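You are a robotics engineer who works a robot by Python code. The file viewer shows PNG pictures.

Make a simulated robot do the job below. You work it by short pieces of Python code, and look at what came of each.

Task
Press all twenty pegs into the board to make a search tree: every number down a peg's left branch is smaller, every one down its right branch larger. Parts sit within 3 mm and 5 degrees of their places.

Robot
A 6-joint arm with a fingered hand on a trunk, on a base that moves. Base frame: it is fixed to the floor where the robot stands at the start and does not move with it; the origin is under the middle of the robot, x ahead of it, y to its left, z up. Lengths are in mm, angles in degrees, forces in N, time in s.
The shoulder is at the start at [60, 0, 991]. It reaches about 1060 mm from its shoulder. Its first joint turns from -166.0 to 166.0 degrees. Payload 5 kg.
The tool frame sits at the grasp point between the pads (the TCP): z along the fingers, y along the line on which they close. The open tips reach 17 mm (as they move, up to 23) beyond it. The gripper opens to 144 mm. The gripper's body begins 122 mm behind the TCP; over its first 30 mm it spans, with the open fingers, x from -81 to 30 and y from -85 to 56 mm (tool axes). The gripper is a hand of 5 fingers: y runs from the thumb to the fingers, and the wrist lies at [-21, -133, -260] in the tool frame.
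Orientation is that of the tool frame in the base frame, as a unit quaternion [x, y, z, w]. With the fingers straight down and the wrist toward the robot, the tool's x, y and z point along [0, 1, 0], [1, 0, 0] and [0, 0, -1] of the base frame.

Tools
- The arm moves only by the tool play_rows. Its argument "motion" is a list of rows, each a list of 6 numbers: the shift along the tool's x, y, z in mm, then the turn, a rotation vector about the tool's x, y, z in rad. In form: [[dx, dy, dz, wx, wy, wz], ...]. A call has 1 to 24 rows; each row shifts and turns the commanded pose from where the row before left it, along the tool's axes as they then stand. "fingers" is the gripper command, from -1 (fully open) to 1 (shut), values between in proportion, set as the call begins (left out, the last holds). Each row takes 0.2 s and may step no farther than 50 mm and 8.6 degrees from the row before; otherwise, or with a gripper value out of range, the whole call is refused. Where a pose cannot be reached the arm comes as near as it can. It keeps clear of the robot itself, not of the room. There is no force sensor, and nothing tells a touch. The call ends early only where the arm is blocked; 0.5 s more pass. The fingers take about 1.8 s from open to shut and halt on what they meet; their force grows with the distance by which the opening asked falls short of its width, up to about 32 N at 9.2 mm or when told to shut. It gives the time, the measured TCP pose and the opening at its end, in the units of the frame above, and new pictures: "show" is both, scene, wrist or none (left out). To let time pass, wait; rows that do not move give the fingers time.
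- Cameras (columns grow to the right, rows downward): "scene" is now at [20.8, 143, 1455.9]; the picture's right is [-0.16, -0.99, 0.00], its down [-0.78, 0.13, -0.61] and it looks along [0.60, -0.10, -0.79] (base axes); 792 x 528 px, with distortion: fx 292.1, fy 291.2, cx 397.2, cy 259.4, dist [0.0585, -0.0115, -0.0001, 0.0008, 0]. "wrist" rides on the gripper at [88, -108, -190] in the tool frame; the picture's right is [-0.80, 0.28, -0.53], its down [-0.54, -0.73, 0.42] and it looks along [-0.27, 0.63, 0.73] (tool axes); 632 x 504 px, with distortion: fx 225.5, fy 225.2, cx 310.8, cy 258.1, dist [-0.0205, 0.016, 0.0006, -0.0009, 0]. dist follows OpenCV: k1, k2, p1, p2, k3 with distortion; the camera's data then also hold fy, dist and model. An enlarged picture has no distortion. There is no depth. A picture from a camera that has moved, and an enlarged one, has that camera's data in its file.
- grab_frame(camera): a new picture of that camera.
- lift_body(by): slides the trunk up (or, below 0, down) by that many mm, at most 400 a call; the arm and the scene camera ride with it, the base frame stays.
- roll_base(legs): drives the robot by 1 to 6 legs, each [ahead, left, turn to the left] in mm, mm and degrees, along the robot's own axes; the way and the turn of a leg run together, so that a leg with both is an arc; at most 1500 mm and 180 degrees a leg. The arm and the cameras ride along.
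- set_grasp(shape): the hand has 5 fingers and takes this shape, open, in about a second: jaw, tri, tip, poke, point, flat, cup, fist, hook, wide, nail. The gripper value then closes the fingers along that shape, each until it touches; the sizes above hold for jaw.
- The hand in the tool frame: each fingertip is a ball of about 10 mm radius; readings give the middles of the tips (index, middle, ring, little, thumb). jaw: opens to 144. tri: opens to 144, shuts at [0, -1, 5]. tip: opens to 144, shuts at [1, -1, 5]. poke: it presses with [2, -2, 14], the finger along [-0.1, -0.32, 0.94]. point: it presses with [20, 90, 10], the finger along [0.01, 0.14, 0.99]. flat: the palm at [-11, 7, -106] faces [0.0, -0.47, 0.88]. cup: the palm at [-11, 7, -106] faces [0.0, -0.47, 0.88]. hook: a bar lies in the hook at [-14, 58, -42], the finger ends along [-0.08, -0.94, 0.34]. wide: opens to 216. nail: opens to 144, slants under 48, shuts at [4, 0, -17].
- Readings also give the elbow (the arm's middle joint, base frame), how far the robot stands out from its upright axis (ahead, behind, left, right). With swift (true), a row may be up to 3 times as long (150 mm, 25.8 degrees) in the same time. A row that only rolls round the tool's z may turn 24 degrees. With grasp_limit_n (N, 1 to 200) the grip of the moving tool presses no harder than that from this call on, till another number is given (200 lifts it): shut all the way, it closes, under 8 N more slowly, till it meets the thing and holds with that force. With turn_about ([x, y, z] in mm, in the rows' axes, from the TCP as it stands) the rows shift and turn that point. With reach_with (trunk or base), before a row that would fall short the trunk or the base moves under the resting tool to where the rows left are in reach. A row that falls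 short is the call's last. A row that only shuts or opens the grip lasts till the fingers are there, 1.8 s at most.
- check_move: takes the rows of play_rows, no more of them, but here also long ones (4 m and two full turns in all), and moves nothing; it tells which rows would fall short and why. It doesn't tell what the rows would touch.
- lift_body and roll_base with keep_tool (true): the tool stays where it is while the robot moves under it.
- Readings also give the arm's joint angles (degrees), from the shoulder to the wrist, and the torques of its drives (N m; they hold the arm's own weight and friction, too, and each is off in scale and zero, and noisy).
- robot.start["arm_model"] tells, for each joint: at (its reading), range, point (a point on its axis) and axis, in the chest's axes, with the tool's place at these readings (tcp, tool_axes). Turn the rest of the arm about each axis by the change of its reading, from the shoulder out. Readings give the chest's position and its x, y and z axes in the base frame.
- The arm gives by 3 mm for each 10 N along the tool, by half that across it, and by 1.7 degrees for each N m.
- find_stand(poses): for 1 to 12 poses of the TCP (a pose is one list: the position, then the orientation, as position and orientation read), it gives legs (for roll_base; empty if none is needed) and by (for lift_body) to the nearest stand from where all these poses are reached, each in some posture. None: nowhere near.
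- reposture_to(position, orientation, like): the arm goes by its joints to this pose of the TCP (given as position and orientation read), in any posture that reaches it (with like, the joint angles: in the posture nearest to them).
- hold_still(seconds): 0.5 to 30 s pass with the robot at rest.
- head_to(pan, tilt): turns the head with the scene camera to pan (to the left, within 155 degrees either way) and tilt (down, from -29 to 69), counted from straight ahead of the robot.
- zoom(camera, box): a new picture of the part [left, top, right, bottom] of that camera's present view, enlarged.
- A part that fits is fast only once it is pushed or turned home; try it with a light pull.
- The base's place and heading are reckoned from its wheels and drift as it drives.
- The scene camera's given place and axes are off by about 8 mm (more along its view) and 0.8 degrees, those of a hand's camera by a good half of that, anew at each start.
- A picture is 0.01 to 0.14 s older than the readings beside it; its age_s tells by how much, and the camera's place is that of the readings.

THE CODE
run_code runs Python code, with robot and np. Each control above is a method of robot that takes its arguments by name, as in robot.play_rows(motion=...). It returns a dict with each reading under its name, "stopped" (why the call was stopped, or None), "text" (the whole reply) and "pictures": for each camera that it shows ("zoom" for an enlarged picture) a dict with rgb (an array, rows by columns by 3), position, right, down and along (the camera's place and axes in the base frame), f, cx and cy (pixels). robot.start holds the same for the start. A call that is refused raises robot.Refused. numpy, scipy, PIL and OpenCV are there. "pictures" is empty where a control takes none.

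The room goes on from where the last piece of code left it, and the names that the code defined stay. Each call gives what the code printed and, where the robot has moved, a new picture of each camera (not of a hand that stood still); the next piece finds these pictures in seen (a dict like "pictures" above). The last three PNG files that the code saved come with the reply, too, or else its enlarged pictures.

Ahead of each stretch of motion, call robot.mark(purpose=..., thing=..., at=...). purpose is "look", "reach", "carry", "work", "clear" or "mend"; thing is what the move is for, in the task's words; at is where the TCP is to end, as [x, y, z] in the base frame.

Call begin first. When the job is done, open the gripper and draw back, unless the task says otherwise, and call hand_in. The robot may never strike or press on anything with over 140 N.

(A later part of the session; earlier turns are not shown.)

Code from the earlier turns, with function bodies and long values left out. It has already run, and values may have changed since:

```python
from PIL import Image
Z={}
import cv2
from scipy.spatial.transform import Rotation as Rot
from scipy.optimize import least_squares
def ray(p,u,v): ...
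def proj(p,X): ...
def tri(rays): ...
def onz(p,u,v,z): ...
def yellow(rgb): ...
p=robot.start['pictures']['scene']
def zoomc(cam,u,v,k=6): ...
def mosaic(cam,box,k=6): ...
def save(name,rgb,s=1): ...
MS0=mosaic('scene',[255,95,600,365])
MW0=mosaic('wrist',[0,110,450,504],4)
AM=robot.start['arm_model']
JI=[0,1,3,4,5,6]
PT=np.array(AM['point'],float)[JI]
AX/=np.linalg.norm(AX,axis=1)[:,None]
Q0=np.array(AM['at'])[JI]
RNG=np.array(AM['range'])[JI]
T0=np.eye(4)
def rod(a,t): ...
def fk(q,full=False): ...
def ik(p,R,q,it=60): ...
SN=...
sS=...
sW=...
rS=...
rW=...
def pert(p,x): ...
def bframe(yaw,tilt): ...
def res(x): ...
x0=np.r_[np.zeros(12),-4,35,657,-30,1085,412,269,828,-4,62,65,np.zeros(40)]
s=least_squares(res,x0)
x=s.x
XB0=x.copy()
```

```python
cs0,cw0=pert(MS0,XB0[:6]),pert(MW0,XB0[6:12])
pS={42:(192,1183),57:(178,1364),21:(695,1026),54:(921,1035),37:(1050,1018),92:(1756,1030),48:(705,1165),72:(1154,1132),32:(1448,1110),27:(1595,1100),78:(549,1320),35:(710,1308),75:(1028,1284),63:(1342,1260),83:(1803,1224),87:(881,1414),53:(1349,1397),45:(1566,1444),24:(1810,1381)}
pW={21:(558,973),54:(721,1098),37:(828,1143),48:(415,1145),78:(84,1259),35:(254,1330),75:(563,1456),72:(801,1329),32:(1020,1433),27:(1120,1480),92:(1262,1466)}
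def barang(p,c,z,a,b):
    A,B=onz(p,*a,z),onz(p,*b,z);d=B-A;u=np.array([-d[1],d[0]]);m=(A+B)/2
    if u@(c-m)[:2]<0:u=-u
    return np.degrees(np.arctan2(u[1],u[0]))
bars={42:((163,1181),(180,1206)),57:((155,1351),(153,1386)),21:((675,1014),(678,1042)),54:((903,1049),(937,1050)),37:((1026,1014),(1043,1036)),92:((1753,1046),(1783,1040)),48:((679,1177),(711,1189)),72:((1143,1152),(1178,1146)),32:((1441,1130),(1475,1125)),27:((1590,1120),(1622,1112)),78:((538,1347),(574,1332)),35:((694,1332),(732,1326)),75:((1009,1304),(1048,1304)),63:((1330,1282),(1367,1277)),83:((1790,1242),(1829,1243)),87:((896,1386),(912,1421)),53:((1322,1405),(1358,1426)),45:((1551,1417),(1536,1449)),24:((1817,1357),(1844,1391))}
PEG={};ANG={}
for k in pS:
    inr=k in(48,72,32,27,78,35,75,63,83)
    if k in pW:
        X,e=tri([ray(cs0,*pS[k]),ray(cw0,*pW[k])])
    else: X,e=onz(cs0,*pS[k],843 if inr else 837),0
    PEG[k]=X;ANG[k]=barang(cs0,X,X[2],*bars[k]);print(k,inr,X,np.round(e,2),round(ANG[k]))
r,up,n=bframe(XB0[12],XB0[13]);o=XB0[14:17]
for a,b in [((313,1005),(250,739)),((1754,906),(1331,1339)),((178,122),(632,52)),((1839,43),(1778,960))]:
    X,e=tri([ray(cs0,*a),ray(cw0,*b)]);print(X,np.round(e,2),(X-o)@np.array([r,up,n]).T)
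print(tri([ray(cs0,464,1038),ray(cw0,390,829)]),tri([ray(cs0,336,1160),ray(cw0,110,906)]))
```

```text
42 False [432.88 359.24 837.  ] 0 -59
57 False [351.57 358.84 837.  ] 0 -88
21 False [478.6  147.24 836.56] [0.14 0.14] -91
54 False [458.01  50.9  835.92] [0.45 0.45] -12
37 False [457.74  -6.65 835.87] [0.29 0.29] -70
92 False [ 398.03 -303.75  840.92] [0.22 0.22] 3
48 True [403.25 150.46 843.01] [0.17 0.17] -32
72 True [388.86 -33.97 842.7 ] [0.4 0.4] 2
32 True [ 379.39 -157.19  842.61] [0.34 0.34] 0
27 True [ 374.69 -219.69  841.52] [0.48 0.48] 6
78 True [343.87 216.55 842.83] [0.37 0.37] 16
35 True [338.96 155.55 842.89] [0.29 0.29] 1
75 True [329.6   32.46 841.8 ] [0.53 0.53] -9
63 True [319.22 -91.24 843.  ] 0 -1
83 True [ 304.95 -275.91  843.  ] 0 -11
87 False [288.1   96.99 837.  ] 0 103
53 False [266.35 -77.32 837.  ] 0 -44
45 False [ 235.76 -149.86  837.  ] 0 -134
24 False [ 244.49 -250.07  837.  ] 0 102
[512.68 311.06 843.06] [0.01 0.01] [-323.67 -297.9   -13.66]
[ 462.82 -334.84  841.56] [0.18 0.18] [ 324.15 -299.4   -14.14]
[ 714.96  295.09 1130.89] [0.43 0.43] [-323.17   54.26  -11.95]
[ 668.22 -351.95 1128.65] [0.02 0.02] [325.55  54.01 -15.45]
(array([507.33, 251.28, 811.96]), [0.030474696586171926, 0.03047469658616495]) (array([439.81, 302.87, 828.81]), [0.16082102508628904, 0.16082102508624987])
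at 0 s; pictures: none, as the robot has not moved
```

```python
SOC={s:o+r*XB0[23+2*i]+up*XB0[24+2*i] for i,s in enumerate(SN)}
def Rdown(yaw):
    a=np.radians(yaw);y=np.array([np.cos(a),np.sin(a),0]);z=np.array([0,0,-1.]);return np.array([np.cross(y,z),y,z]).T
def Rplace(roll=0):
    a=np.radians(roll);y=up*np.cos(a)-r*np.sin(a);z=-n;return np.array([np.cross(y,z),y,z]).T
def interp(p0,R0,p1,R1,N):
    w=Rot.from_matrix(R0.T@R1).as_rotvec()
    return [(p0+(p1-p0)*t,R0@Rot.from_rotvec(w*t).as_matrix()) for t in np.linspace(0,1,N+1)[1:]]
def track(q,poses,ch):
    Q=[];E=[];S=[]
    for p,R in poses:
        q,e,s=ik(p-ch,R,q);Q.append(q);E.append(e);S.append(s)
    return np.array(Q),max(E),min(S)
def smin(q):
    T,P,A=fk(q,True);return np.linalg.svd(np.vstack([np.cross(A,T[:3,3]-P).T,300*A.T]),compute_uv=False)[-1]
np.set_printoptions(precision=0)
for dx,dy,dz in [(0,0,0),(-200,0,0),(-300,0,0),(-300,0,150),(-400,0,0),(-400,0,150),(-300,-100,100),(-300,0,-150)]:
    ch=np.array([dx,dy,990.7+dz]);hub=(np.array([400,0,950.]),Rdown(0))
    qh,e,_=ik(hub[0]-ch,hub[1],Q0)
    out=[];bad=[]
    for k in PEG:
        Q,e,s=track(qh,interp(*hub,PEG[k],Rdown(ANG[k]),10),ch);out.append(np.r_[Q[-1],min(smin(q) for q in Q)])
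        if e>1:bad.append(k)
    out=np.array(out);print((dx,dy,dz),'pick',out.min(0),out.max(0),bad)
    out=[];bad=[]
    for k in SOC:
        Q,e,s=track(qh,interp(*hub,SOC[k]+n*40,Rplace(),10)+[(SOC[k]+n*10,Rplace())],ch);out.append(np.r_[Q[-1],min(smin(q) for q in Q)])
        if e>1:bad.append(k)
    out=np.array(out);print('      place',out.min(0),out.max(0),bad)
```

```text
(0, 0, 0) pick [ -62.  -84.   96.  -65.   22. -172.    0.] [ 68.  27. 147.  42. 109. 120.  61.] [42, 57, 54, 37, 48, 72, 32, 27, 78, 35, 75, 63, 83, 87, 53, 45, 24]
      place [ -51.  -84.  142. -164.  -66. -172.    0.] [ 67.  18. 147. 164. 100. 151.  42.] ['LLL', 'LL', 'LLRL', 'LLR', 'L', 'LR', 'LRRL', 'LRR', 'LRRR', 'root', 'RLL', 'RLLR', 'RL', 'RLR', 'RLRR', 'R', 'RR', 'RRRL', 'RRR', 'RRRR']
(-200, 0, 0) pick [ -47.  -12.   65.  -66.   15. -172.   31.] [ 41.  46. 144.  41. 118. 114.  67.] [24]
      place [ -31.   14.  108. -164.  -84. -172.    1.] [ 42.  29. 138. 156.  83. 153.  25.] ['LLRL', 'LLR', 'L', 'LR', 'RLL', 'RLLR', 'RL', 'RLR', 'RLRR', 'R', 'RR', 'RRRL', 'RRR', 'RRRR']
(-300, 0, 0) pick [ -41.    4.   27.  -81.   19. -172.   23.] [ 35.  67. 128.  31. 136. 109.  76.] [24]
      place [ -26.   26.   87. -164.  -74. -172.    4.] [ 35.  37. 120. 158.  73. 155.  22.] ['LLRL', 'LLR', 'LR', 'RLLR', 'RL', 'RLR', 'RLRR', 'R', 'RRRL', 'RRR', 'RRRR']
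(-300, 0, 150) pick [ -41.   24.   33. -143.    3. -172.    2.] [ 35.  76. 130. 122. 117. 143.  36.] [24]
      place [ -26.   40.   91. -164.  -92. -172.    3.] [ 35.  57. 113. 154.  91. 143.  11.] ['LLL', 'LL', 'RLLR', 'RL', 'RLR', 'RLRR', 'R', 'RR', 'RRRL', 'RRR', 'RRRR']
(-400, 0, 0) pick [ -36.   18.   10.  -71.   24. -172.    3.] [ 31.  77. 109.  20. 133. 100.  82.] [42, 57, 21, 24]
      place [ -22.   39.   57. -164.  -62. -172.    2.] [ 29.  49. 101. 162.  64. 159.  22.] ['LLRL', 'LR', 'LRRL', 'LRR', 'RLLR', 'RL', 'RLR', 'RLRR', 'RRRL', 'RRRR']
(-400, 0, 150) pick [ -36.   34.    2.  -84.    8. -172.   14.] [ 31.  92. 111.  66. 130. 114.  52.] [42, 57, 21, 24]
      place [ -22.   55.   63. -164.  -76. -172.    5.] [ 29.  65.  94. 159.  76. 148.  13.] ['LLRL', 'LLR', 'L', 'RLLR', 'RL', 'RLR', 'RLRR', 'R', 'RR', 'RRRL', 'RRR', 'RRRR']
(-300, -100, 100) pick [ -46.   18.    9.  -81.   -1. -170.    3.] [ 27.  84. 128.  82. 138. 125.  54.] [42, 57, 21]
      place [ -34.   34.   85. -164.   46.  132.    6.] [  16.   54.  138. -153.  108.  165.   27.] ['LR', 'LRRL', 'LRR', 'LRRR', 'root', 'RLL', 'RLLR', 'RL', 'RLR', 'RLRR', 'R', 'RR', 'RRRL', 'RRR', 'RRRR']
(-300, 0, -150) pick [ -41.   -7.    2. -127.   42. -172.    5.] [ 35.  70. 116.  13. 164.  88. 102.] [42, 57, 21, 24]
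      place [ -26.   12.   72. -164.  -50. -172.    5.] [ 35.  24. 119. 164.  56. 162.  38.] ['LR', 'LRRL', 'LRR', 'root', 'RLL', 'RLLR', 'RL', 'RLR', 'RLRR']
at 0 s; pictures: none, as the robot has not moved
```

```python
np.set_printoptions(precision=1)
robot.mark(purpose='reach',thing='pegs',at=[538,16,1213])
rr=robot.set_grasp(shape='tri');print(rr['text'])
a=mosaic('wrist',[230,150,560,450],3);save('h_w.png',a['rgb'])
b=zoomc('scene',435,65,4);save('h_s.png',b['rgb'])
```

```text
time_s: 0.9
position: [537.8, 16.5, 1213.2]
orientation: [0.708, 0.706, -0.001, 0.0]
opening: 142.5
shape: tri
fingertips: [[12.4, 80.8, 5.1], [-12.7, 82.3, 5.6], [-35.8, -10.0, -76.1], [-52.2, -12.9, -79.2], [-0.5, -82.9, 3.2]]
joint angles: [0.8, -13.9, 0.0, 90.9, -21.5, 77.8, -22.8]
joint torques: [-0.75, -14.3, -0.98, -17.62, 0.19, -2.12, 0.05]
elbow: [13.7, 1.4, 1344.7]
trunk travel left (down, up): [-400.0, 190.0]
robot x, y, heading: [-0.3, 4.1, -0.1]
stands out: [646.0, 319.0, 319.0, 319.0]
chest position: [0.6, 0.6, 990.7]
chest axes: [[1.0, 0.0, -0.0004], [0.0, 1.0, -0.0004], [0.0004, 0.0004, 1.0]]
head pan, tilt: [-9.5, 52.3]
at 1 s; pictures: scene, wrist, h_w.png, h_s.png
```

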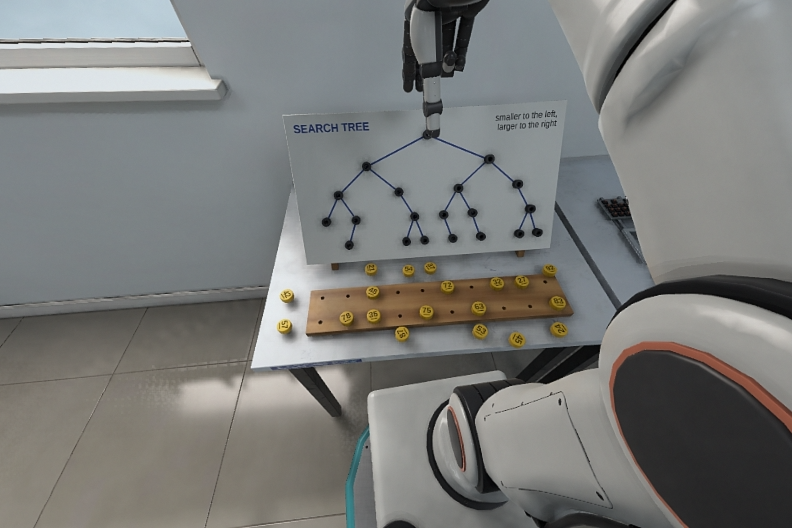

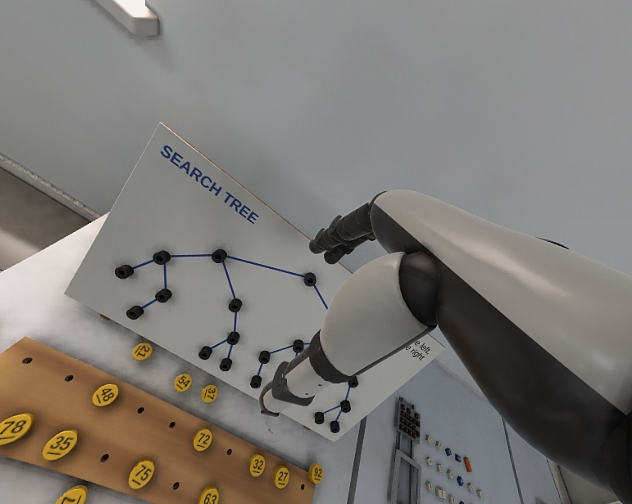

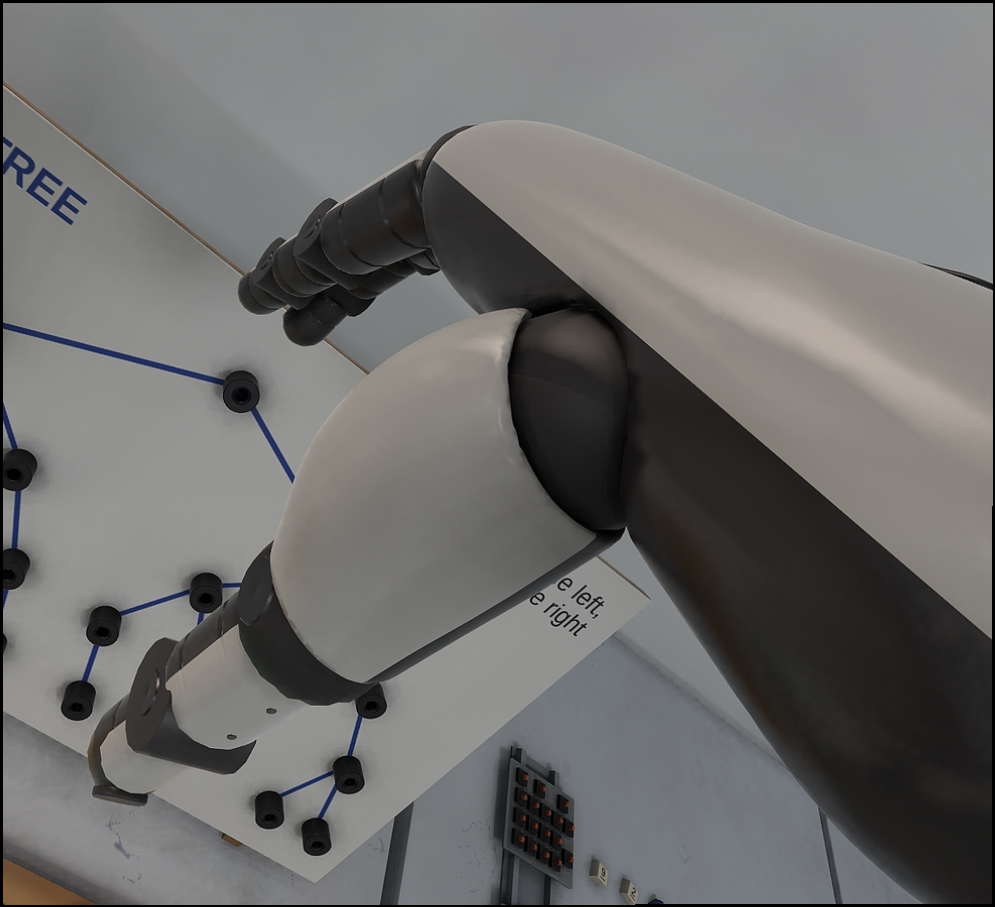

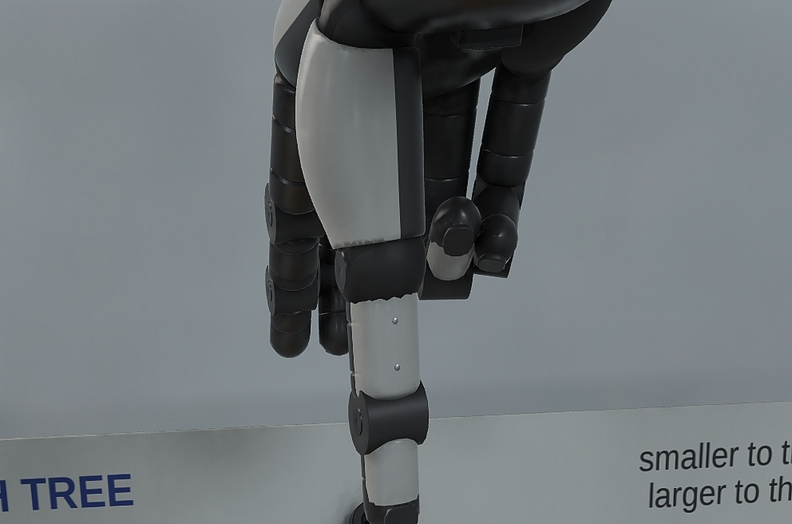

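```python
import time
# batched IK
def rodb(a,t):
    K=np.array([[0,-a[2],a[1]],[a[2],0,-a[0]],[-a[1],a[0],0]]);return np.eye(3)+np.sin(t)[:,None,None]*K+(1-np.cos(t))[:,None,None]*(K@K)
def fkb(Q):
    N=len(Q);R=np.tile(np.eye(3),(N,1,1));t=np.zeros((N,3));P=[];A=[]
    for i in range(6):
        P.append(R@PT[i]+t);A.append(R@AX[i]);E=rodb(AX[i],np.radians(Q[:,i]-Q0[i]))
        t=t+np.einsum('nij,nj->ni',R,PT[i]-E@PT[i]);R=R@E
    return R@T0[:3,3]+t,R@T0[:3,:3],np.stack(P,1),np.stack(A,1)
BOX=np.array([[-160,160],[-80,115],[8,143],[-158,158],[8,160],[-166,166]],float)
def ikb(p,R,Q,it=40):
    Q=Q.copy()
    for _ in range(it):
        t,Rt,P,A=fkb(Q);e=np.c_[p-t,300*Rot.from_matrix(R@Rt.transpose(0,2,1)).as_rotvec()]
        J=np.concatenate([np.cross(A,t[:,None]-P),300*A],2).transpose(0,2,1)
        dq=(J.transpose(0,2,1)@np.linalg.solve(J@J.transpose(0,2,1)+25*np.eye(6),e[...,None]))[...,0]
        dq*=np.minimum(1,0.4/np.maximum(np.abs(dq).max(1),1e-9))[:,None]
        Q=np.clip(Q+np.degrees(dq),BOX[:,0],BOX[:,1])
    return Q,np.linalg.norm(e,axis=1),np.linalg.svd(J,compute_uv=False)[:,-1]
def solve(poses,ch):
    p=np.array([a for a,b in poses])-ch;R=np.array([b for a,b in poses]);N=len(p)
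    best=np.full((N,6),np.nan);bs=np.zeros(N)
    for s5,s7 in [(-20,-20),(-110,60),(70,-110),(-110,-80),(70,80),(-20,120),(-20,-140)]:
        Q=np.tile([0,30,100,s5,70,s7],(N,1)).astype(float);Q[:,0]=-np.degrees(np.arctan2(p[:,1],p[:,0]-60))
        Q,e,s=ikb(p,R,Q,25);ok=(e<1)&(s>bs);best[ok]=Q[ok];bs[ok]=s[ok]
    return best,bs
np.set_printoptions(precision=0,linewidth=200)
yaws=np.arange(-150,151,30);rolls=np.arange(-90,91,30)
PK=[42,21,37,92,87,45,24];SK=['LLL','LLRL','root','LRRL','R','RRRR']
t0=time.time()
for st in [(-250,-250,0),(-250,-250,-150),(-250,250,0),(-250,0,-300),(-200,-350,-100)]:
    ch=np.array([st[0],st[1],990.7+st[2]]);print(st,'yaws',yaws,'rolls',rolls)
    Q,s=solve([(PEG[k],Rdown(y)) for k in PK for y in yaws]+[(SOC[k]+n*15,Rplace(y)) for k in SK for y in rolls],ch)
    a=s[:len(PK)*len(yaws)].reshape(len(PK),-1);b=s[len(PK)*len(yaws):].reshape(len(SK),-1)
    for i,k in enumerate(PK):print('  ',k,a[i],'   ',(SK[i],b[i]) if i<len(SK) else '')
print(time.time()-t0)
```

```text
(-250, -250, 0) yaws [-150 -120  -90  -60  -30    0   30   60   90  120  150] rolls [-90 -60 -30   0  30  60  90]
   42 [ 0.  0.  0.  0.  0.  0. 48. 32.  0.  0.  0.]     ('LLL', array([ 0.,  0., 70., 97., 85., 47.,  0.]))
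   21 [ 0.  0.  0.  0. 68. 78. 73. 77. 47.  0.  0.]     ('LLRL', array([  0.,  66., 100., 116., 102.,   0.,  18.]))
   37 [ 0.  0. 45. 83. 93. 61. 56. 88. 83. 38.  0.]     ('root', array([27., 80., 92., 76.,  0., 31., 63.]))
   92 [ 57.  85. 105. 101.  56.  38.  81. 110.  97.   0.  42.]     ('LRRL', array([ 93., 111., 126., 121.,   0.,   0.,  40.]))
   87 [ 33.  47.  75.  99. 108.  74.  34.  62. 105. 104.  82.]     ('R', array([ 95., 102.,  95.,   0.,  72.,   0.,  76.]))
   45 [102. 112. 124. 125.  84.  31.  45.  97. 131. 124.   0.]     ('RRRR', array([  0.,   0.,   0.,  99., 105., 103.,  95.]))
   24 [107. 118. 128. 111.  60.   0.  68. 119. 129.   0. 108.]     
(-250, -250, -150) yaws [-150 -120  -90  -60  -30    0   30   60   90  120  150] rolls [-90 -60 -30   0  30  60  90]
   42 [0. 0. 0. 0. 0. 0. 0. 0. 0. 0. 0.]     ('LLL', array([ 0.,  0., 55., 85., 63., 19., 57.]))
   21 [ 0.  0.  0.  0. 43. 72. 78. 63.  0.  0.  0.]     ('LLRL', array([  0.,  56.,  95., 104.,  79.,  34.,  28.]))
   37 [ 0.  0.  0. 66. 90. 92. 94. 90. 65.  0.  0.]     ('root', array([ 0., 37., 76., 53.,  0., 45., 29.]))
   92 [  0.  62.  94. 109.  92.  81. 108. 105.  82.   0.   0.]     ('LRRL', array([ 82., 105., 118., 105.,   0.,   0.,  35.]))
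   87 [  0.   0.  45.  85. 106. 102.  78.  97. 109.  93.   0.]     ('R', array([74., 94., 78., 50.,  0., 58., 78.]))
   45 [ 65.  88. 113. 129. 108.  69.  78. 120. 128. 113.  88.]     ('RRRR', array([103.,  93.,  84.,   0.,   0.,   0.,   0.]))
   24 [ 75. 101. 122. 132.  88.  65.  96. 131. 124.   0.  77.]     
(-250, 250, 0) yaws [-150 -120  -90  -60  -30    0   30   60   90  120  150] rolls [-90 -60 -30   0  30  60  90]
   42 [  0.  52.  85. 103.  82.  42.  59. 100.  95.  67.  19.]     ('LLL', array([ 99.,   0.,   0.,   0., 101.,  88.,   0.]))
   21 [ 0. 54. 87. 94. 60. 52. 88. 89. 55.  0.  0.]     ('LLRL', array([  0.,   0.,   0., 106., 110., 101.,  94.]))
   37 [ 0. 61. 90. 83. 53. 69. 91. 68.  0.  0.  0.]     ('root', array([68., 44.,  0., 69., 79., 65.,  0.]))
   92 [ 0.  0. 67. 75. 75. 51.  0.  0.  0.  0.  0.]     ('LRRL', array([  0.,   0.,   0.,   0., 117., 114., 108.]))
   87 [ 98. 114. 119.  82.  31.  47.  99. 123. 112.   0.  82.]     ('R', array([45.,  0., 64., 81., 77., 14.,  0.]))
   45 [ 93. 109.  90.  43.  45.  92. 110.  93.   0.  43.  44.]     ('RRRR', array([ 26.,  74.,  98., 100.,   0.,   0.,   0.]))
   24 [74. 97. 85. 48. 62. 96. 86. 48.  0.  0.  0.]     
(-250, 0, -300) yaws [-150 -120  -90  -60  -30    0   30   60   90  120  150] rolls [-90 -60 -30   0  30  60  90]
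   42 [ 0.  0.  0.  0. 25. 63. 68. 51.  0.  0.  0.]     ('LLL', array([20., 79., 95., 68., 21., 34., 74.]))
   21 [ 0.  0.  0. 32. 70. 81. 77. 51.  0.  0.  0.]     ('LLRL', array([ 79., 103., 103.,  71.,   0.,  33.,  76.]))
   37 [ 0.  0. 24. 71. 88. 92. 84. 57.  0.  0.  0.]     ('root', array([ 0., 21., 51., 26., 47.,  0.,  0.]))
   92 [ 0.  0. 61. 82. 87. 80. 50.  0.  0.  0.  0.]     ('LRRL', array([100., 104.,  80.,   0.,  42.,  69.,  94.]))
   87 [  0.   0.  68. 102. 116. 102. 112. 115.  99.   0.   0.]     ('R', array([40., 66., 24., 27., 63., 27.,  0.]))
   45 [  0.  76. 108. 120.  96. 108. 121. 106.   0.   0.   0.]     ('RRRR', array([ 70.,  28.,  39.,  77., 103.,  99.,   0.]))
   24 [  0.  81. 107. 115. 103. 117. 109.  84.   0.   0.   0.]     
(-200, -350, -100) yaws [-150 -120  -90  -60  -30    0   30   60   90  120  150] rolls [-90 -60 -30   0  30  60  90]
   42 [0. 0. 0. 0. 0. 0. 0. 0. 0. 0. 0.]     ('LLL', array([ 0.,  0.,  0., 71., 72., 36., 51.]))
   21 [ 0.  0.  0.  0. 20. 68. 79. 70. 19.  0.  0.]     ('LLRL', array([  0.,   0.,  72., 102.,  90.,  50.,  20.]))
   37 [ 0.  0.  0. 64. 91. 90. 79. 93. 84. 40.  0.]     ('root', array([ 0., 42., 85., 75., 34., 20., 65.]))
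   92 [ 47.  78. 104. 117.  92.  60.  85. 119. 110.   0.  55.]     ('LRRL', array([ 68.,  94., 117., 119.,  94.,   0.,   0.]))
   87 [  0.   0.  26.  72.  99. 103.  73.  76. 105.  97.  68.]     ('R', array([ 82., 104., 101.,  74.,   0.,  37.,  72.]))
   45 [ 85.  94. 112. 128. 125.  77.  53.  90. 131. 127.   0.]     ('RRRR', array([118., 115., 103.,   0.,  83.,  79.,   0.]))
   24 [ 95. 108. 125. 137. 101.  58.  65. 108. 133. 126.   0.]     
3.008840560913086
at 1 s; pictures: none, as the robot has not moved
```

```python
nums=sorted(PEG)
allow={21:[-104],54:[-82,-95,-110],37:[-92,-105,-118],87:[98],53:[-95,-108]}
def solve2(poses,ch,sign=1):
    global BOX
    B=BOX.copy()
    if sign<0: BOX[4]=[-160,-8]
    p=np.array([a for a,b in poses])-ch;R=np.array([b for a,b in poses]);N=len(p)
    best=np.full((N,6),np.nan);bs=np.zeros(N)
    for s5,s7 in [(-20,-20),(-110,60),(90,-110),(-110,-80),(90,80),(0,130),(0,-140)]:
        todo=np.where(bs==0)[0]
        if not len(todo):break
        Q=np.tile([0,30,100,s5,70*sign,s7],(len(todo),1)).astype(float);Q[:,0]=-np.degrees(np.arctan2(p[todo,1],p[todo,0]-60))
        Q,e,s=ikb(p[todo],R[todo],Q,18);ok=(e<1);best[todo[ok]]=Q[ok];bs[todo[ok]]=s[ok]
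    BOX=B
    return best,bs
cands=[]
for i,k in enumerate(nums):
    ds=[y-ANG[k] for y in allow[k]] if k in allow else [-45,-25,0,25,45]
    for d in ds:cands.append((k,i,d))
poses=[]
for k,i,d in cands:
    poses+=[(PEG[k],Rdown(ANG[k]+d)),(SOC[SN[i]]+n*15,Rplace(d)),(SOC[SN[i+1]]+n*15,Rplace(d))]
RES=[];t0=time.time()
for sign in(1,-1):
  for dx in(-120,-190,-260):
    for dy in(-200,-100,0,100,200,300):
      for dz in(-300,-200,-100,0,120):
        Q,s=solve2(poses,np.array([dx,dy,990.7+dz]),sign);s=s.reshape(-1,3).min(1)
        b={k:max(s[j] for j,c in enumerate(cands) if c[0]==k) for k in nums}
        RES.append((sum(v<30 for v in b.values()),sign,dx,dy,dz,[k for k in b if b[k]<30],round(np.mean(list(b.values())))))
RES.sort(key=lambda a:(a[0],-a[-1]))
for a in RES[:25]:print(a)
print(time.time()-t0)
```

```text
(np.int64(0), -1, -120, 300, 120, [], 90)
(np.int64(0), 1, -190, 100, -200, [], 77)
(np.int64(1), -1, -120, 200, 120, [21], 91)
(np.int64(1), -1, -190, 100, 120, [21], 90)
(np.int64(1), -1, -190, 200, 120, [21], 90)
(np.int64(1), -1, -190, 200, 0, [21], 87)
(np.int64(1), -1, -260, 200, 120, [21], 83)
(np.int64(1), 1, -120, 0, -300, [21], 82)
(np.int64(1), 1, -120, 100, -300, [24], 82)
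(np.int64(1), -1, -190, 300, 120, [21], 81)
(np.int64(1), -1, -190, 300, 0, [21], 79)
(np.int64(1), 1, -120, 100, -200, [42], 78)
(np.int64(1), 1, -190, 100, -300, [21], 73)
(np.int64(1), 1, -190, 0, -300, [21], 72)
(np.int64(2), -1, -190, 0, 120, [21, 37], 86)
(np.int64(2), -1, -120, 300, 0, [21, 24], 85)
(np.int64(2), -1, -120, 100, 120, [21, 37], 83)
(np.int64(2), -1, -260, 100, 120, [21, 37], 82)
(np.int64(2), 1, -120, 0, -200, [42, 57], 75)
(np.int64(2), 1, -120, 200, -300, [24, 87], 71)
(np.int64(2), 1, -120, -100, -300, [21, 42], 70)
(np.int64(2), -1, -260, 300, 120, [21, 24], 70)
(np.int64(2), 1, -260, 100, -300, [21, 37], 57)
(np.int64(3), -1, -190, 100, 0, [21, 37, 54], 82)
(np.int64(3), -1, -260, 0, 120, [21, 37, 54], 79)
71.51158046722412
at 1 s; pictures: none, as the robot has not moved
```

```python
RES=[]
for dx in(-130,-160,-190,-220):
    for dy in(40,70,100,130):
      for dz in(-280,-240,-200,-160):
        Q,s=solve2(poses,np.array([dx,dy,990.7+dz]),1);s=s.reshape(-1,3).min(1)
        b={k:max(s[j] for j,c in enumerate(cands) if c[0]==k) for k in nums}
        RES.append((round(min(b.values())),dx,dy,dz,[(k,round(b[k])) for k in b if b[k]<50],round(np.mean(list(b.values()))),int((s>40).sum())))
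RES.sort(key=lambda a:(-a[0],-a[-1]))
for a in RES[:14]:print(a)
```

```text
(60, -130, 100, -240, [], 88, 49)
(58, -130, 130, -240, [], 86, 43)
(55, -160, 130, -240, [], 83, 46)
(53, -130, 70, -240, [], 88, 45)
(53, -130, 70, -200, [], 81, 37)
(53, -160, 100, -200, [], 78, 37)
(51, -130, 100, -200, [], 81, 37)
(49, -160, 100, -240, [(21, 49)], 84, 46)
(45, -130, 40, -240, [(21, 45)], 88, 44)
(44, -190, 100, -200, [(42, 44)], 77, 37)
(43, -130, 100, -280, [(21, 43)], 86, 48)
(42, -190, 130, -240, [(21, 42)], 78, 45)
(42, -160, 70, -240, [(21, 42)], 84, 44)
(39, -160, 130, -280, [(21, 39)], 79, 47)
at 1 s; pictures: none, as the robot has not moved
```

```python
np.set_printoptions(precision=1,linewidth=200)
robot.mark(purpose='reach',thing='pegs',at=[393,116,978])
rr=robot.roll_base(legs=[[-145,100,0]]);print(rr['text'])
R_a=rr
MS1=mosaic('scene',[300,100,640,330]);MW1=mosaic('wrist',[0,100,480,504],4)
save('ms1.png',MS1['rgb'],0.7)
```

```text
time_s: 2.7
position: [391.3, 122.8, 1211.6]
orientation: [0.704, 0.71, 0.0, 0.0]
opening: 142.5
shape: tri
fingertips: [[12.8, 81.2, 4.8], [-12.7, 82.3, 5.6], [-35.3, -10.1, -79.0], [-51.8, -11.7, -87.7], [-0.5, -82.9, 3.2]]
joint angles: [0.8, -13.9, 0.0, 90.9, -21.5, 77.9, -22.9]
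joint torques: [0.03, -14.13, -1.25, -17.95, 0.15, -1.94, 0.12]
elbow: [-130.9, 101.0, 1342.0]
trunk travel left (down, up): [-400.0, 190.0]
robot x, y, heading: [-149.2, 103.3, 0.6]
stands out: [646.0, 319.0, 319.0, 319.0]
chest position: [-147.0, 101.2, 990.2]
chest axes: [[1.0, 0.0083, -0.0004], [-0.0083, 1.0, -0.0004], [0.0004, 0.0004, 1.0]]
head pan, tilt: [-9.5, 52.3]
at 3 s; pictures: scene, wrist, ms1.png
```

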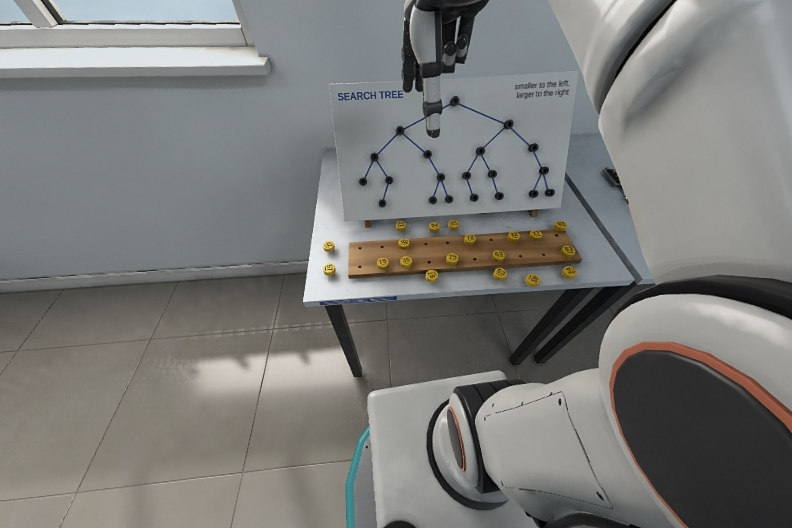

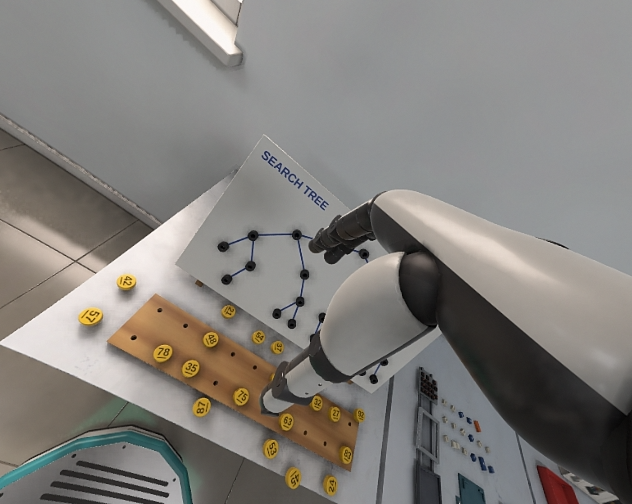

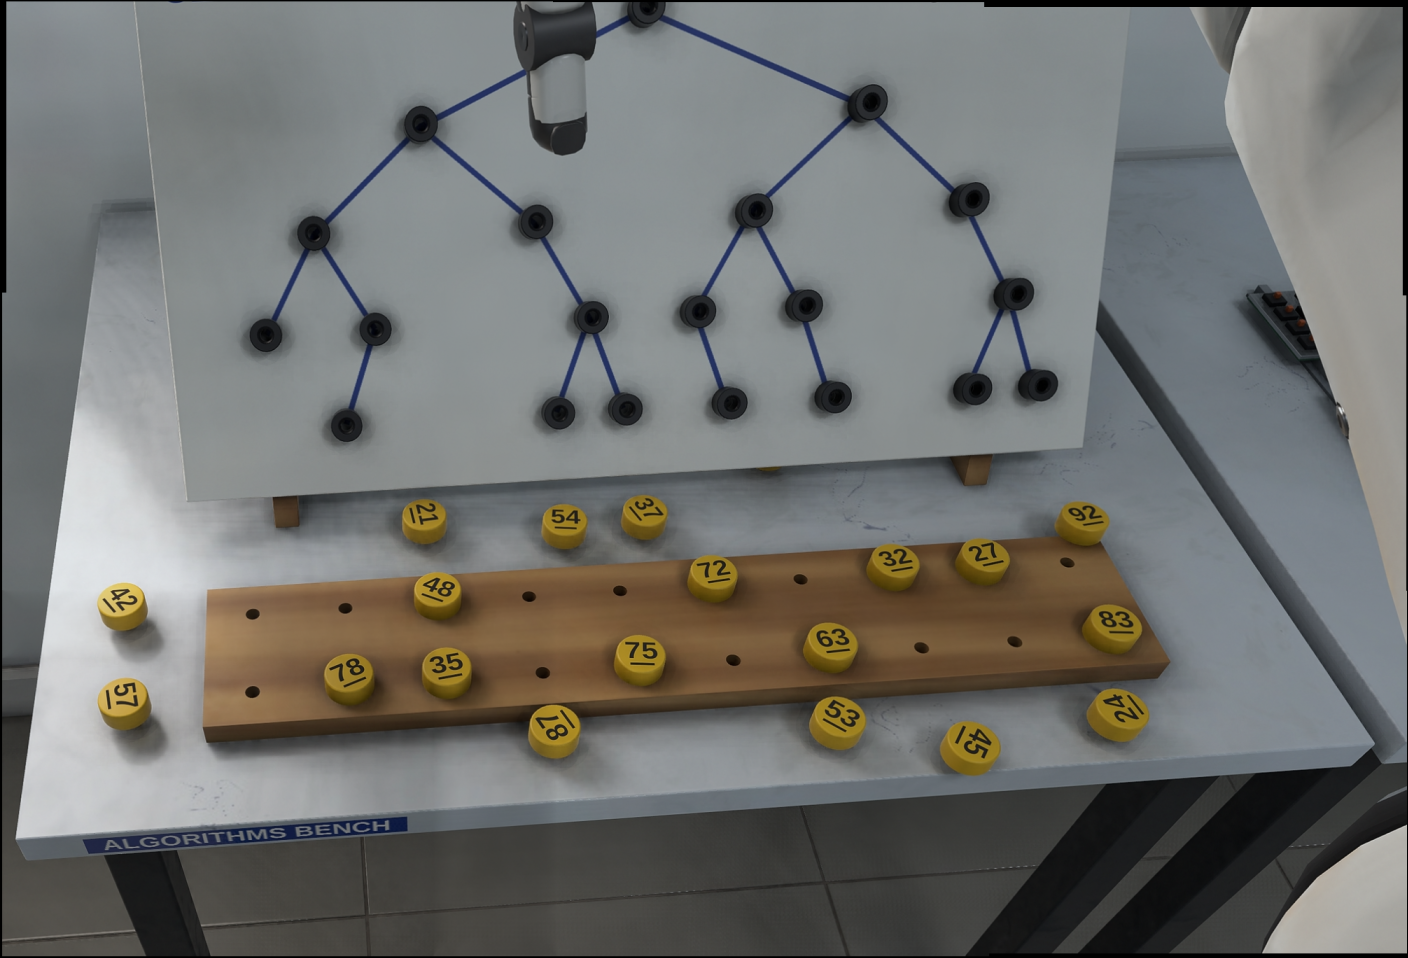

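```python
rr=robot.lift_body(by=-235);print(rr['text'])
R_b=rr
MS2=mosaic('scene',[290,10,630,280]);MW2=mosaic('wrist',[0,30,480,504],4)
save('mw2.png',MW2['rgb'],0.7);save('ms2.png',MS2['rgb'],0.9)
```

```text
time_s: 6.1
position: [391.3, 122.5, 977.8]
orientation: [0.704, 0.71, 0.0, 0.0]
opening: 142.5
shape: tri
fingertips: [[12.8, 81.2, 4.8], [-12.7, 82.3, 5.6], [-35.3, -10.1, -79.0], [-51.8, -11.7, -87.7], [-0.5, -82.9, 3.2]]
joint angles: [0.8, -13.9, 0.0, 91.0, -21.5, 77.8, -22.8]
joint torques: [-0.62, -14.01, -1.27, -17.86, 0.08, -1.92, 0.11]
elbow: [-133.6, 102.0, 1113.8]
trunk travel left (down, up): [-165.0, 425.0]
robot x, y, heading: [-149.3, 103.4, 0.6]
stands out: [646.0, 319.0, 319.0, 319.0]
chest position: [-146.8, 102.6, 756.9]
chest axes: [[1.0, 0.0083, -0.0004], [-0.0083, 1.0, -0.0004], [0.0004, 0.0004, 1.0]]
head pan, tilt: [-9.5, 52.3]
at 6 s; pictures: scene, wrist, mw2.png, ms2.png
```

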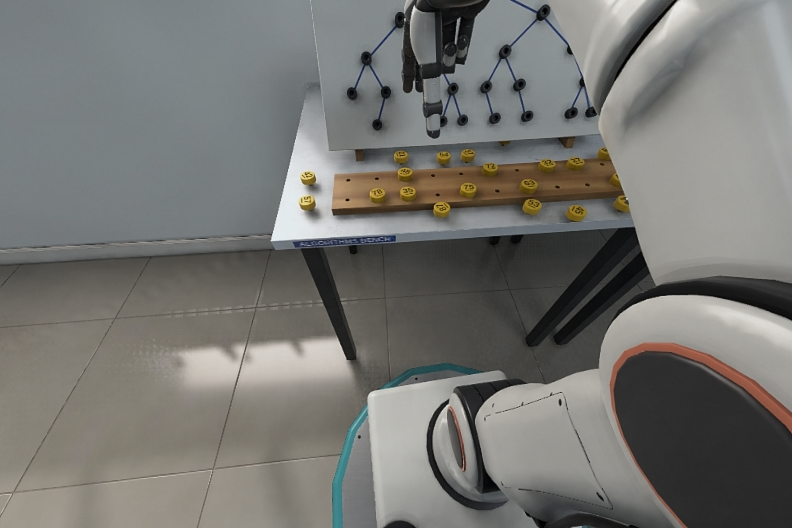

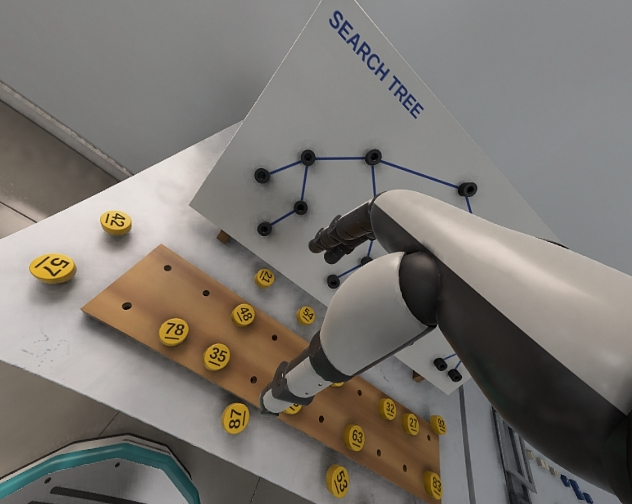

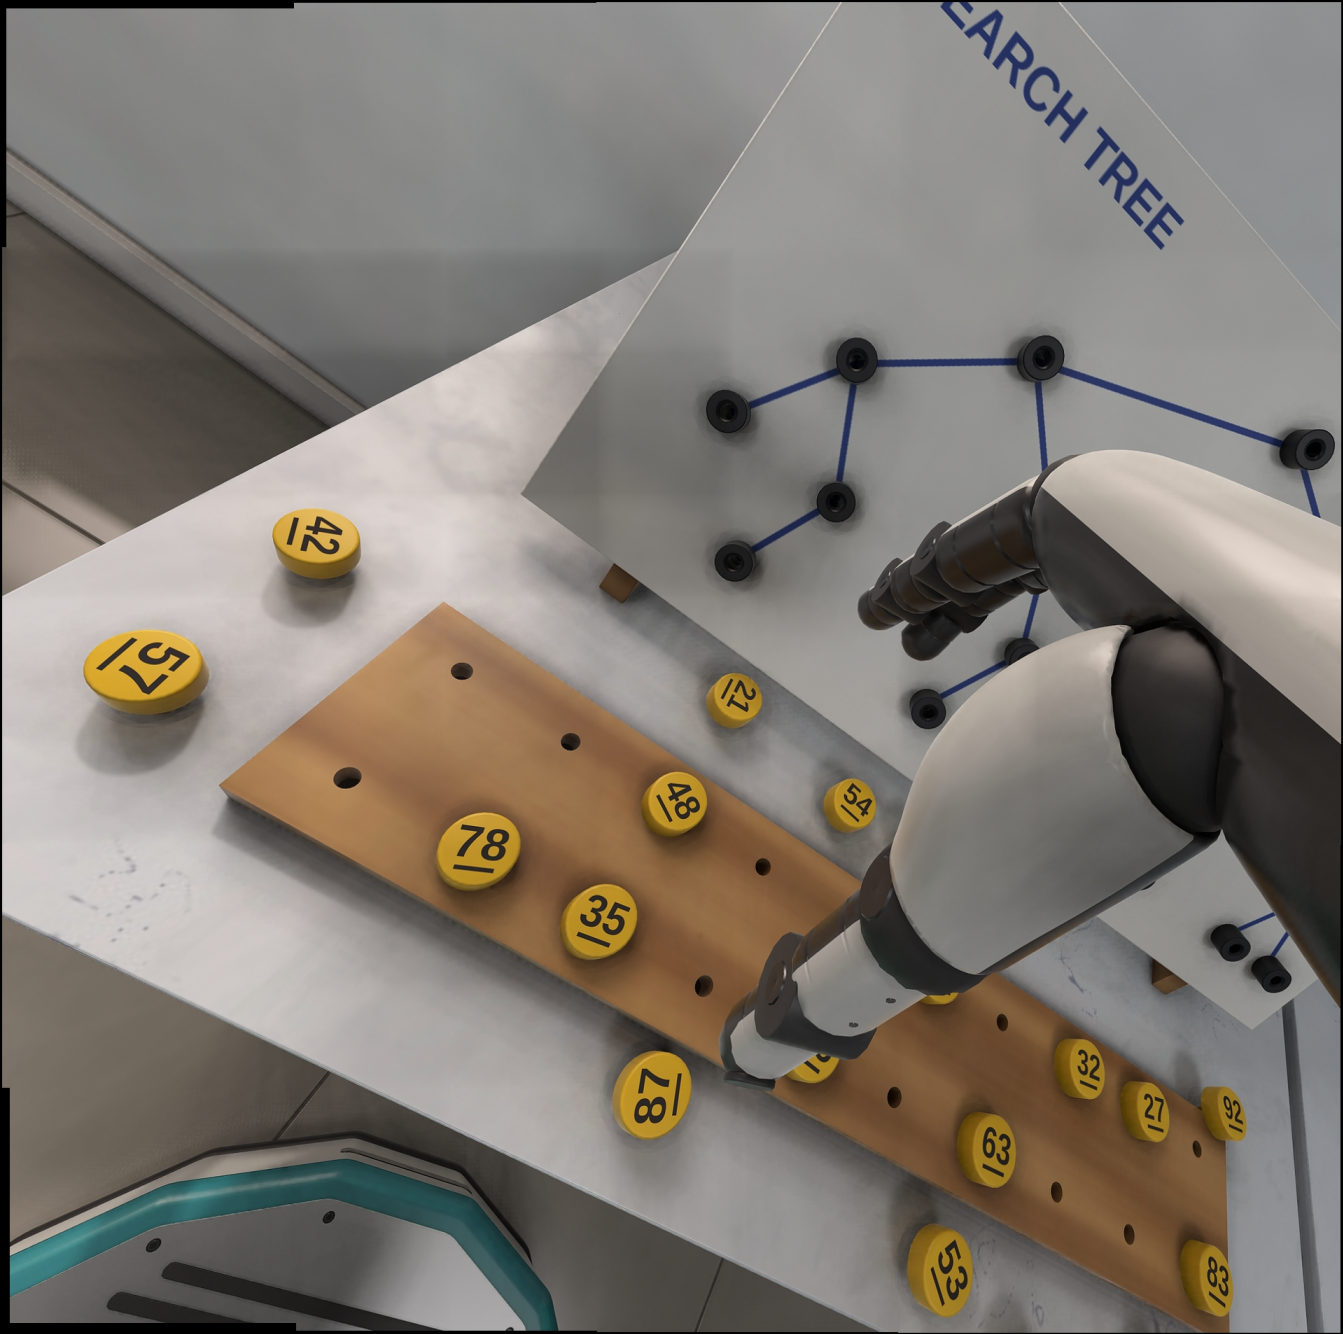

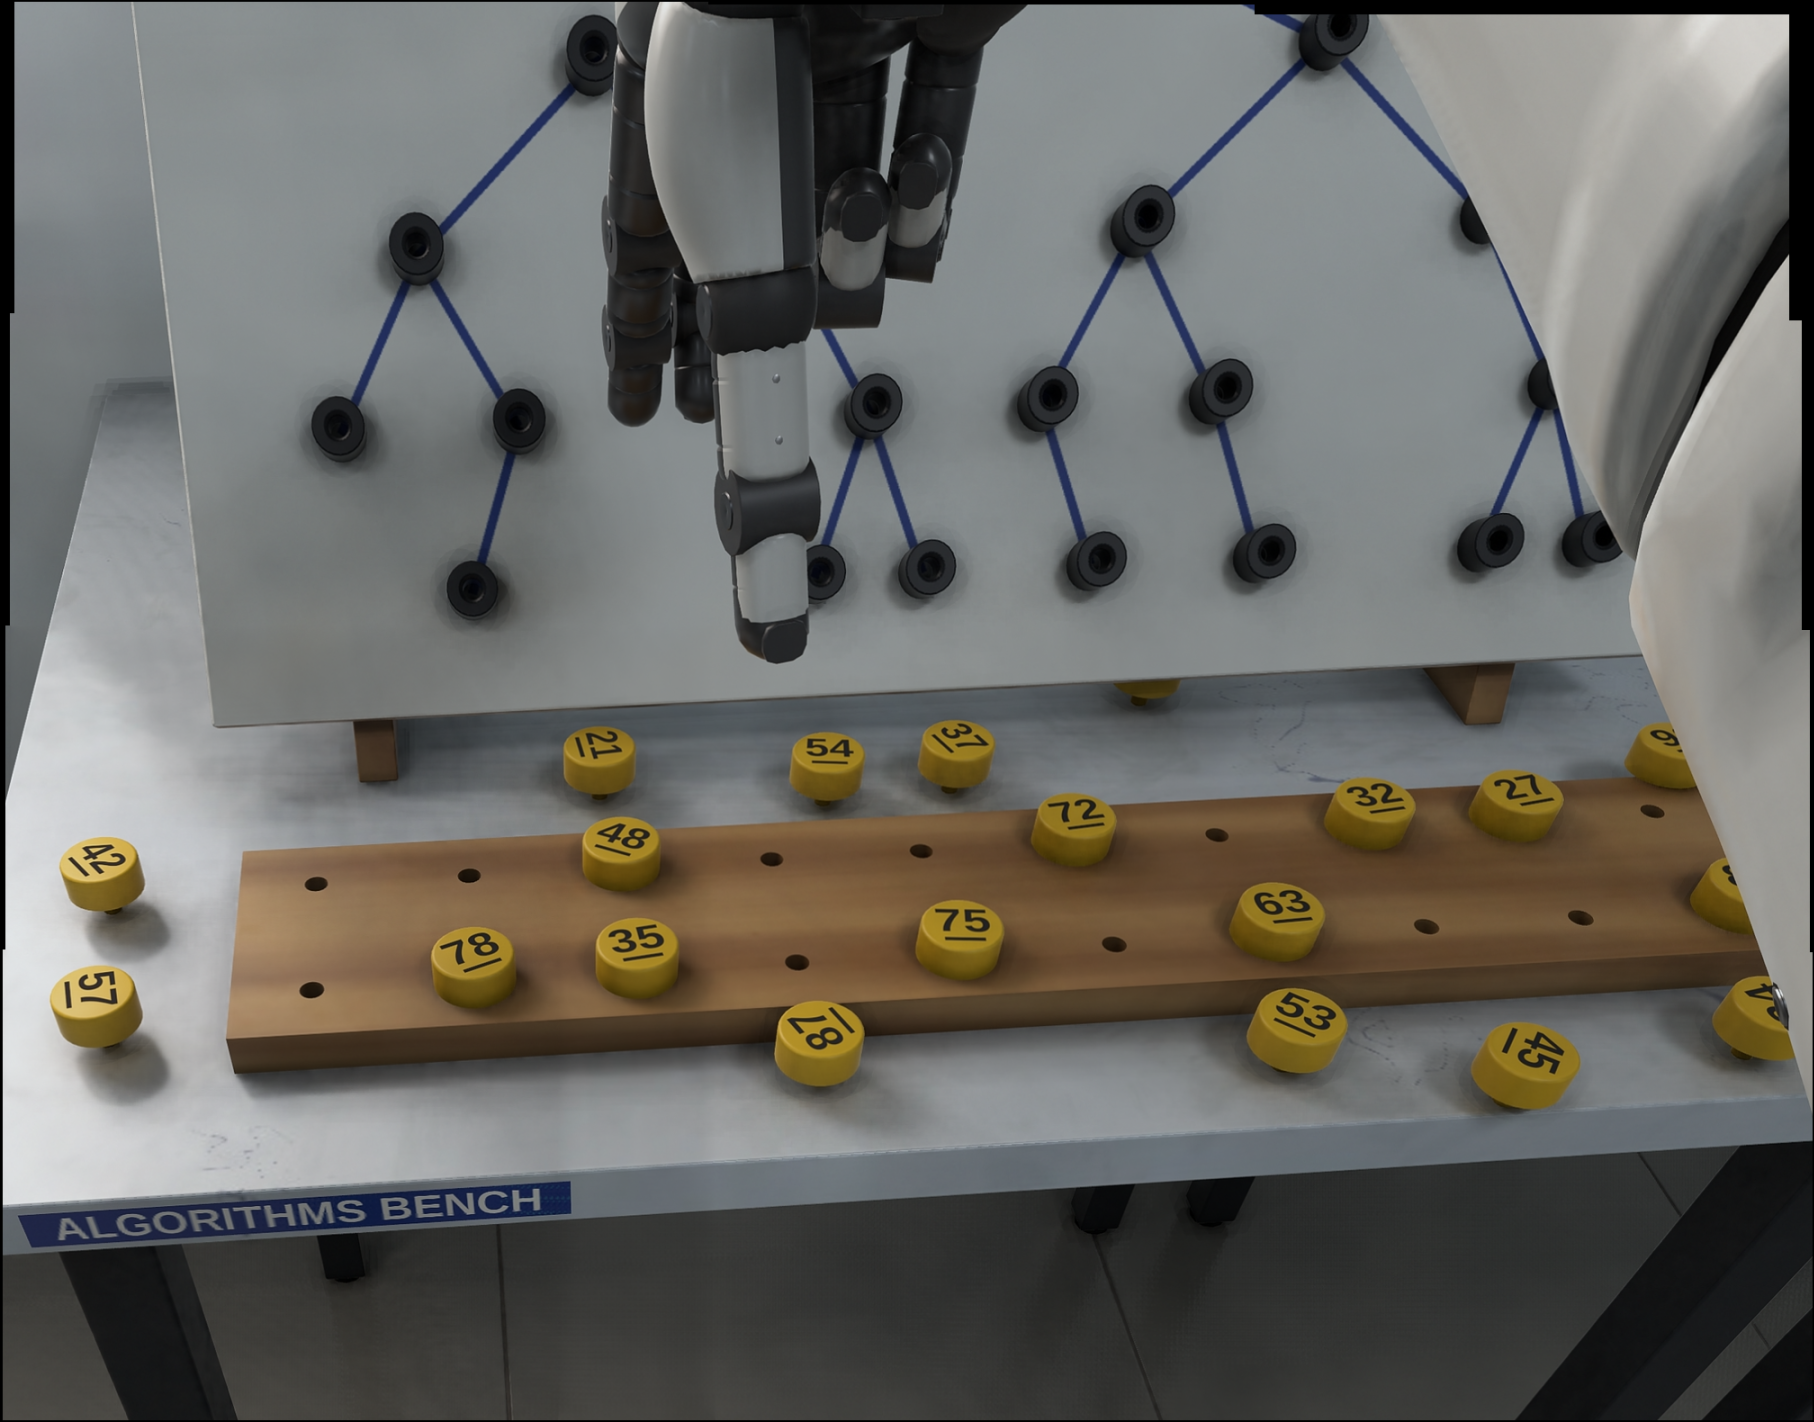

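```python
from scipy.ndimage import map_coordinates,gaussian_filter1d
np.set_printoptions(precision=2,linewidth=200)
def CM(p):
    C=np.array([p['right'],p['down'],p['along']]).T;u,_,vt=np.linalg.svd(C);return u@vt
def TP(rr): return np.array(rr['position'],float),Rot.from_quat(rr['orientation']).as_matrix()
for rr_,w,s_ in[(robot.start,MW0,MS0),(R_a,MW1,MS1),(R_b,MW2,MS2)]:
    p,R=TP(rr_);print(rr_['position'],rr_['orientation'],R.T@(w['position']-p),np.degrees(Rot.from_matrix(R.T@CM(w)).as_rotvec()),w['position'],s_['position'],s_['along'])
def basis(a):
    e=np.cross(a,[0.3,0.9,0.1]);e/=np.linalg.norm(e);return e,np.cross(a,e)
def hull_pts(cam,top,a,rad,H,b=0.0,N=72):
    e1,e2=basis(a);t=np.linspace(0,2*np.pi,180,endpoint=False);c=np.outer(np.cos(t),e1)+np.outer(np.sin(t),e2)
    L=[]
    for ph in([0,.4,.8,1.2,1.57] if b>0 else[0]):
        rr=rad-b+b*np.cos(ph);d=b-b*np.sin(ph)
        L+=[top-a*d+rr*c,top-a*(H-d)+rr*c]
    uv=proj(cam,np.vstack(L));h=uv[cv2.convexHull((uv*64).astype(np.float32),returnPoints=False)[:,0]]
    h=np.vstack([h,h[:1]]);s=np.r_[0,np.cumsum(np.linalg.norm(np.diff(h,axis=0),axis=1))]
    f=lambda x:np.stack([np.interp(x%s[-1],s,h[:,0]),np.interp(x%s[-1],s,h[:,1])],1)
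    x=np.linspace(0,s[-1],N,endpoint=False);P=f(x);d=f(x+s[-1]/300)-f(x-s[-1]/300);nn=np.stack([d[:,1],-d[:,0]],1);nn/=np.linalg.norm(nn,axis=1)[:,None]
    nn*=np.sign(((P-P.mean(0))*nn).sum(1))[:,None]
    return P,nn
def isyellow(c):
    R,G,B=c[...,0],c[...,1],c[...,2];return (G>0.66*R)&(G<1.02*R)&(B<0.55*G)&(R>35)
def edges(img,P,nn,w,kind):
    ts=np.arange(-w-5,w+5.01,0.25);tt=np.stack([-nn[:,1],nn[:,0]],1)
    prof=0
    for k in(-1,0,1):
        X=P[:,None]+ts[None,:,None]*nn[:,None]+k*tt[:,None]
        prof=prof+np.stack([map_coordinates(img[...,c],[X[...,1],X[...,0]],order=1,output=np.float32) for c in range(3)],-1)/3
    g=gaussian_filter1d(prof,3,axis=1,order=1)*4
    ins=np.roll(prof,12,1);outs=np.roll(prof,-12,1)
    if kind=='dark':
        G=g.mean(-1);ok=(ins.mean(-1)<0.6*outs.mean(-1))&(outs[...,2]<1.3*outs[...,0])&(~isyellow(outs))&(outs.mean(-1)>55)
    elif kind=='hole':
        G=g.mean(-1);ok=(ins.mean(-1)<0.8*outs.mean(-1))
    elif kind=='yellow':
        G=np.linalg.norm(g,axis=-1);ok=isyellow(ins)&~isyellow(outs)
    else:
        G=np.linalg.norm(g,axis=-1);ok=np.ones_like(G,bool)
    G2=np.where(ok&(np.abs(ts)<=w)[None],G,0);j=G2.argmax(1);i=np.arange(len(P));j=np.clip(j,1,len(ts)-2)
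    a,b,c=G[i,j-1],G[i,j],G[i,j+1];good=(G2[i,j]>2.5)&(b>=a)&(b>=c)
    t=ts[j]+0.25*np.clip(0.5*(a-c)/np.minimum(a-2*b+c,-1e-6),-1,1)
    Hh,Ww=img.shape[:2];good&=(P[:,0]>w+10)&(P[:,1]>w+10)&(P[:,0]<Ww-w-10)&(P[:,1]<Hh-w-10)&(prof.sum(-1).min(1)>0)
    return P+t[:,None]*nn,good
def planes(cam,Q,nn):
    x=(Q[:,0]-cam['cx'])/cam['f'];y=(Q[:,1]-cam['cy'])/cam['f']
    m=np.stack([nn[:,0],nn[:,1],-(nn[:,0]*x+nn[:,1]*y)],1);return m/np.linalg.norm(m,axis=1)[:,None]
def meas(cam,top,a,rad,H,kind,w=6,b=0.0,N=72):
    P,nn=hull_pts(cam,top,a,rad,H,b,N);Q,g=edges(cam['rgb'],P,nn,w,kind)
    return planes(cam,Q[g],nn[g]),Q[g]
def cylres(pos,C,m,top,a,rad,H,b=0.0):
    M=m@C.T;ma=M@a;c=top-a*H/2
    return M@(pos-c)-((rad-b)*np.sqrt(np.maximum(1-ma**2,0))+(H/2-b)*np.abs(ma)+b)
def draw(cam,items,box=None,s=1):
    im=cam['rgb'].copy()
    if box is not None:
        im=im[box[1]:box[3],box[0]:box[2]];off=np.array(box[:2])
    else: off=np.zeros(2)
    im=cv2.resize(im,None,fx=s,fy=s,interpolation=cv2.INTER_CUBIC if s>=1 else cv2.INTER_AREA)
    for pts,col in items:
        for q in np.atleast_2d(pts):
            q=(q-off+0.5)*s-0.5
            if np.all(np.abs(q)<1e4):cv2.circle(im,(int(round(q[0]*16)),int(round(q[1]*16))),16,col,-1,cv2.LINE_AA,4)
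    return im
VIEWS=[('s',MS0),('w',MW0),('s',MS1),('w',MW1),('s',MS2),('w',MW2)]
rr_,ff_,_=bframe(XB0[20],90);HOLE={f'{i}{j}':XB0[17:20]+rr_*j*XB0[21]-ff_*i*XB0[22] for i in range(2) for j in range(10)}
ims=[]
for t,v in VIEWS[2:]:
    c=pert(v,XB0[:6] if t=='s' else XB0[6:12])
    ims.append(draw(c,[(hull_pts(c,SOC[s],n,11,14,N=20)[0],(255,0,0)) for s in SN]+[(proj(c,list(HOLE.values())),(0,255,0))],s=0.5))
Hh=max(i.shape[0] for i in ims)
ims=[np.pad(i,((0,Hh-i.shape[0]),(0,1020-i.shape[1]),(0,0))) for i in ims]
save('chk.png',np.vstack([np.hstack(ims[:2]),np.hstack(ims[2:])]))
```

```text
[537.9, 16.5, 1213.1] [0.707, 0.707, 0.0, 0.0] [  87.4 -107.4 -188.1] [-35.1   45.87 142.23] [ 430.5  103.9 1401.2] [  20.8  143.  1455.9] [ 0.6  -0.1  -0.79]
[391.3, 122.8, 1211.6] [0.704, 0.71, 0.0, 0.0] [  89.02 -108.35 -191.5 ] [-34.99  45.82 142.24] [ 282.2  210.9 1403.1] [-127.2  244.6 1455.9] [ 0.6  -0.1  -0.79]
[391.3, 122.5, 977.8] [0.704, 0.71, 0.0, 0.0] [  87.92 -107.96 -190.5 ] [-35.03  45.74 142.35] [ 282.6  209.5 1168.3] [-127.4  244.5 1222.4] [ 0.6  -0.1  -0.79]
at 6 s; pictures: none, as the robot has not moved
```

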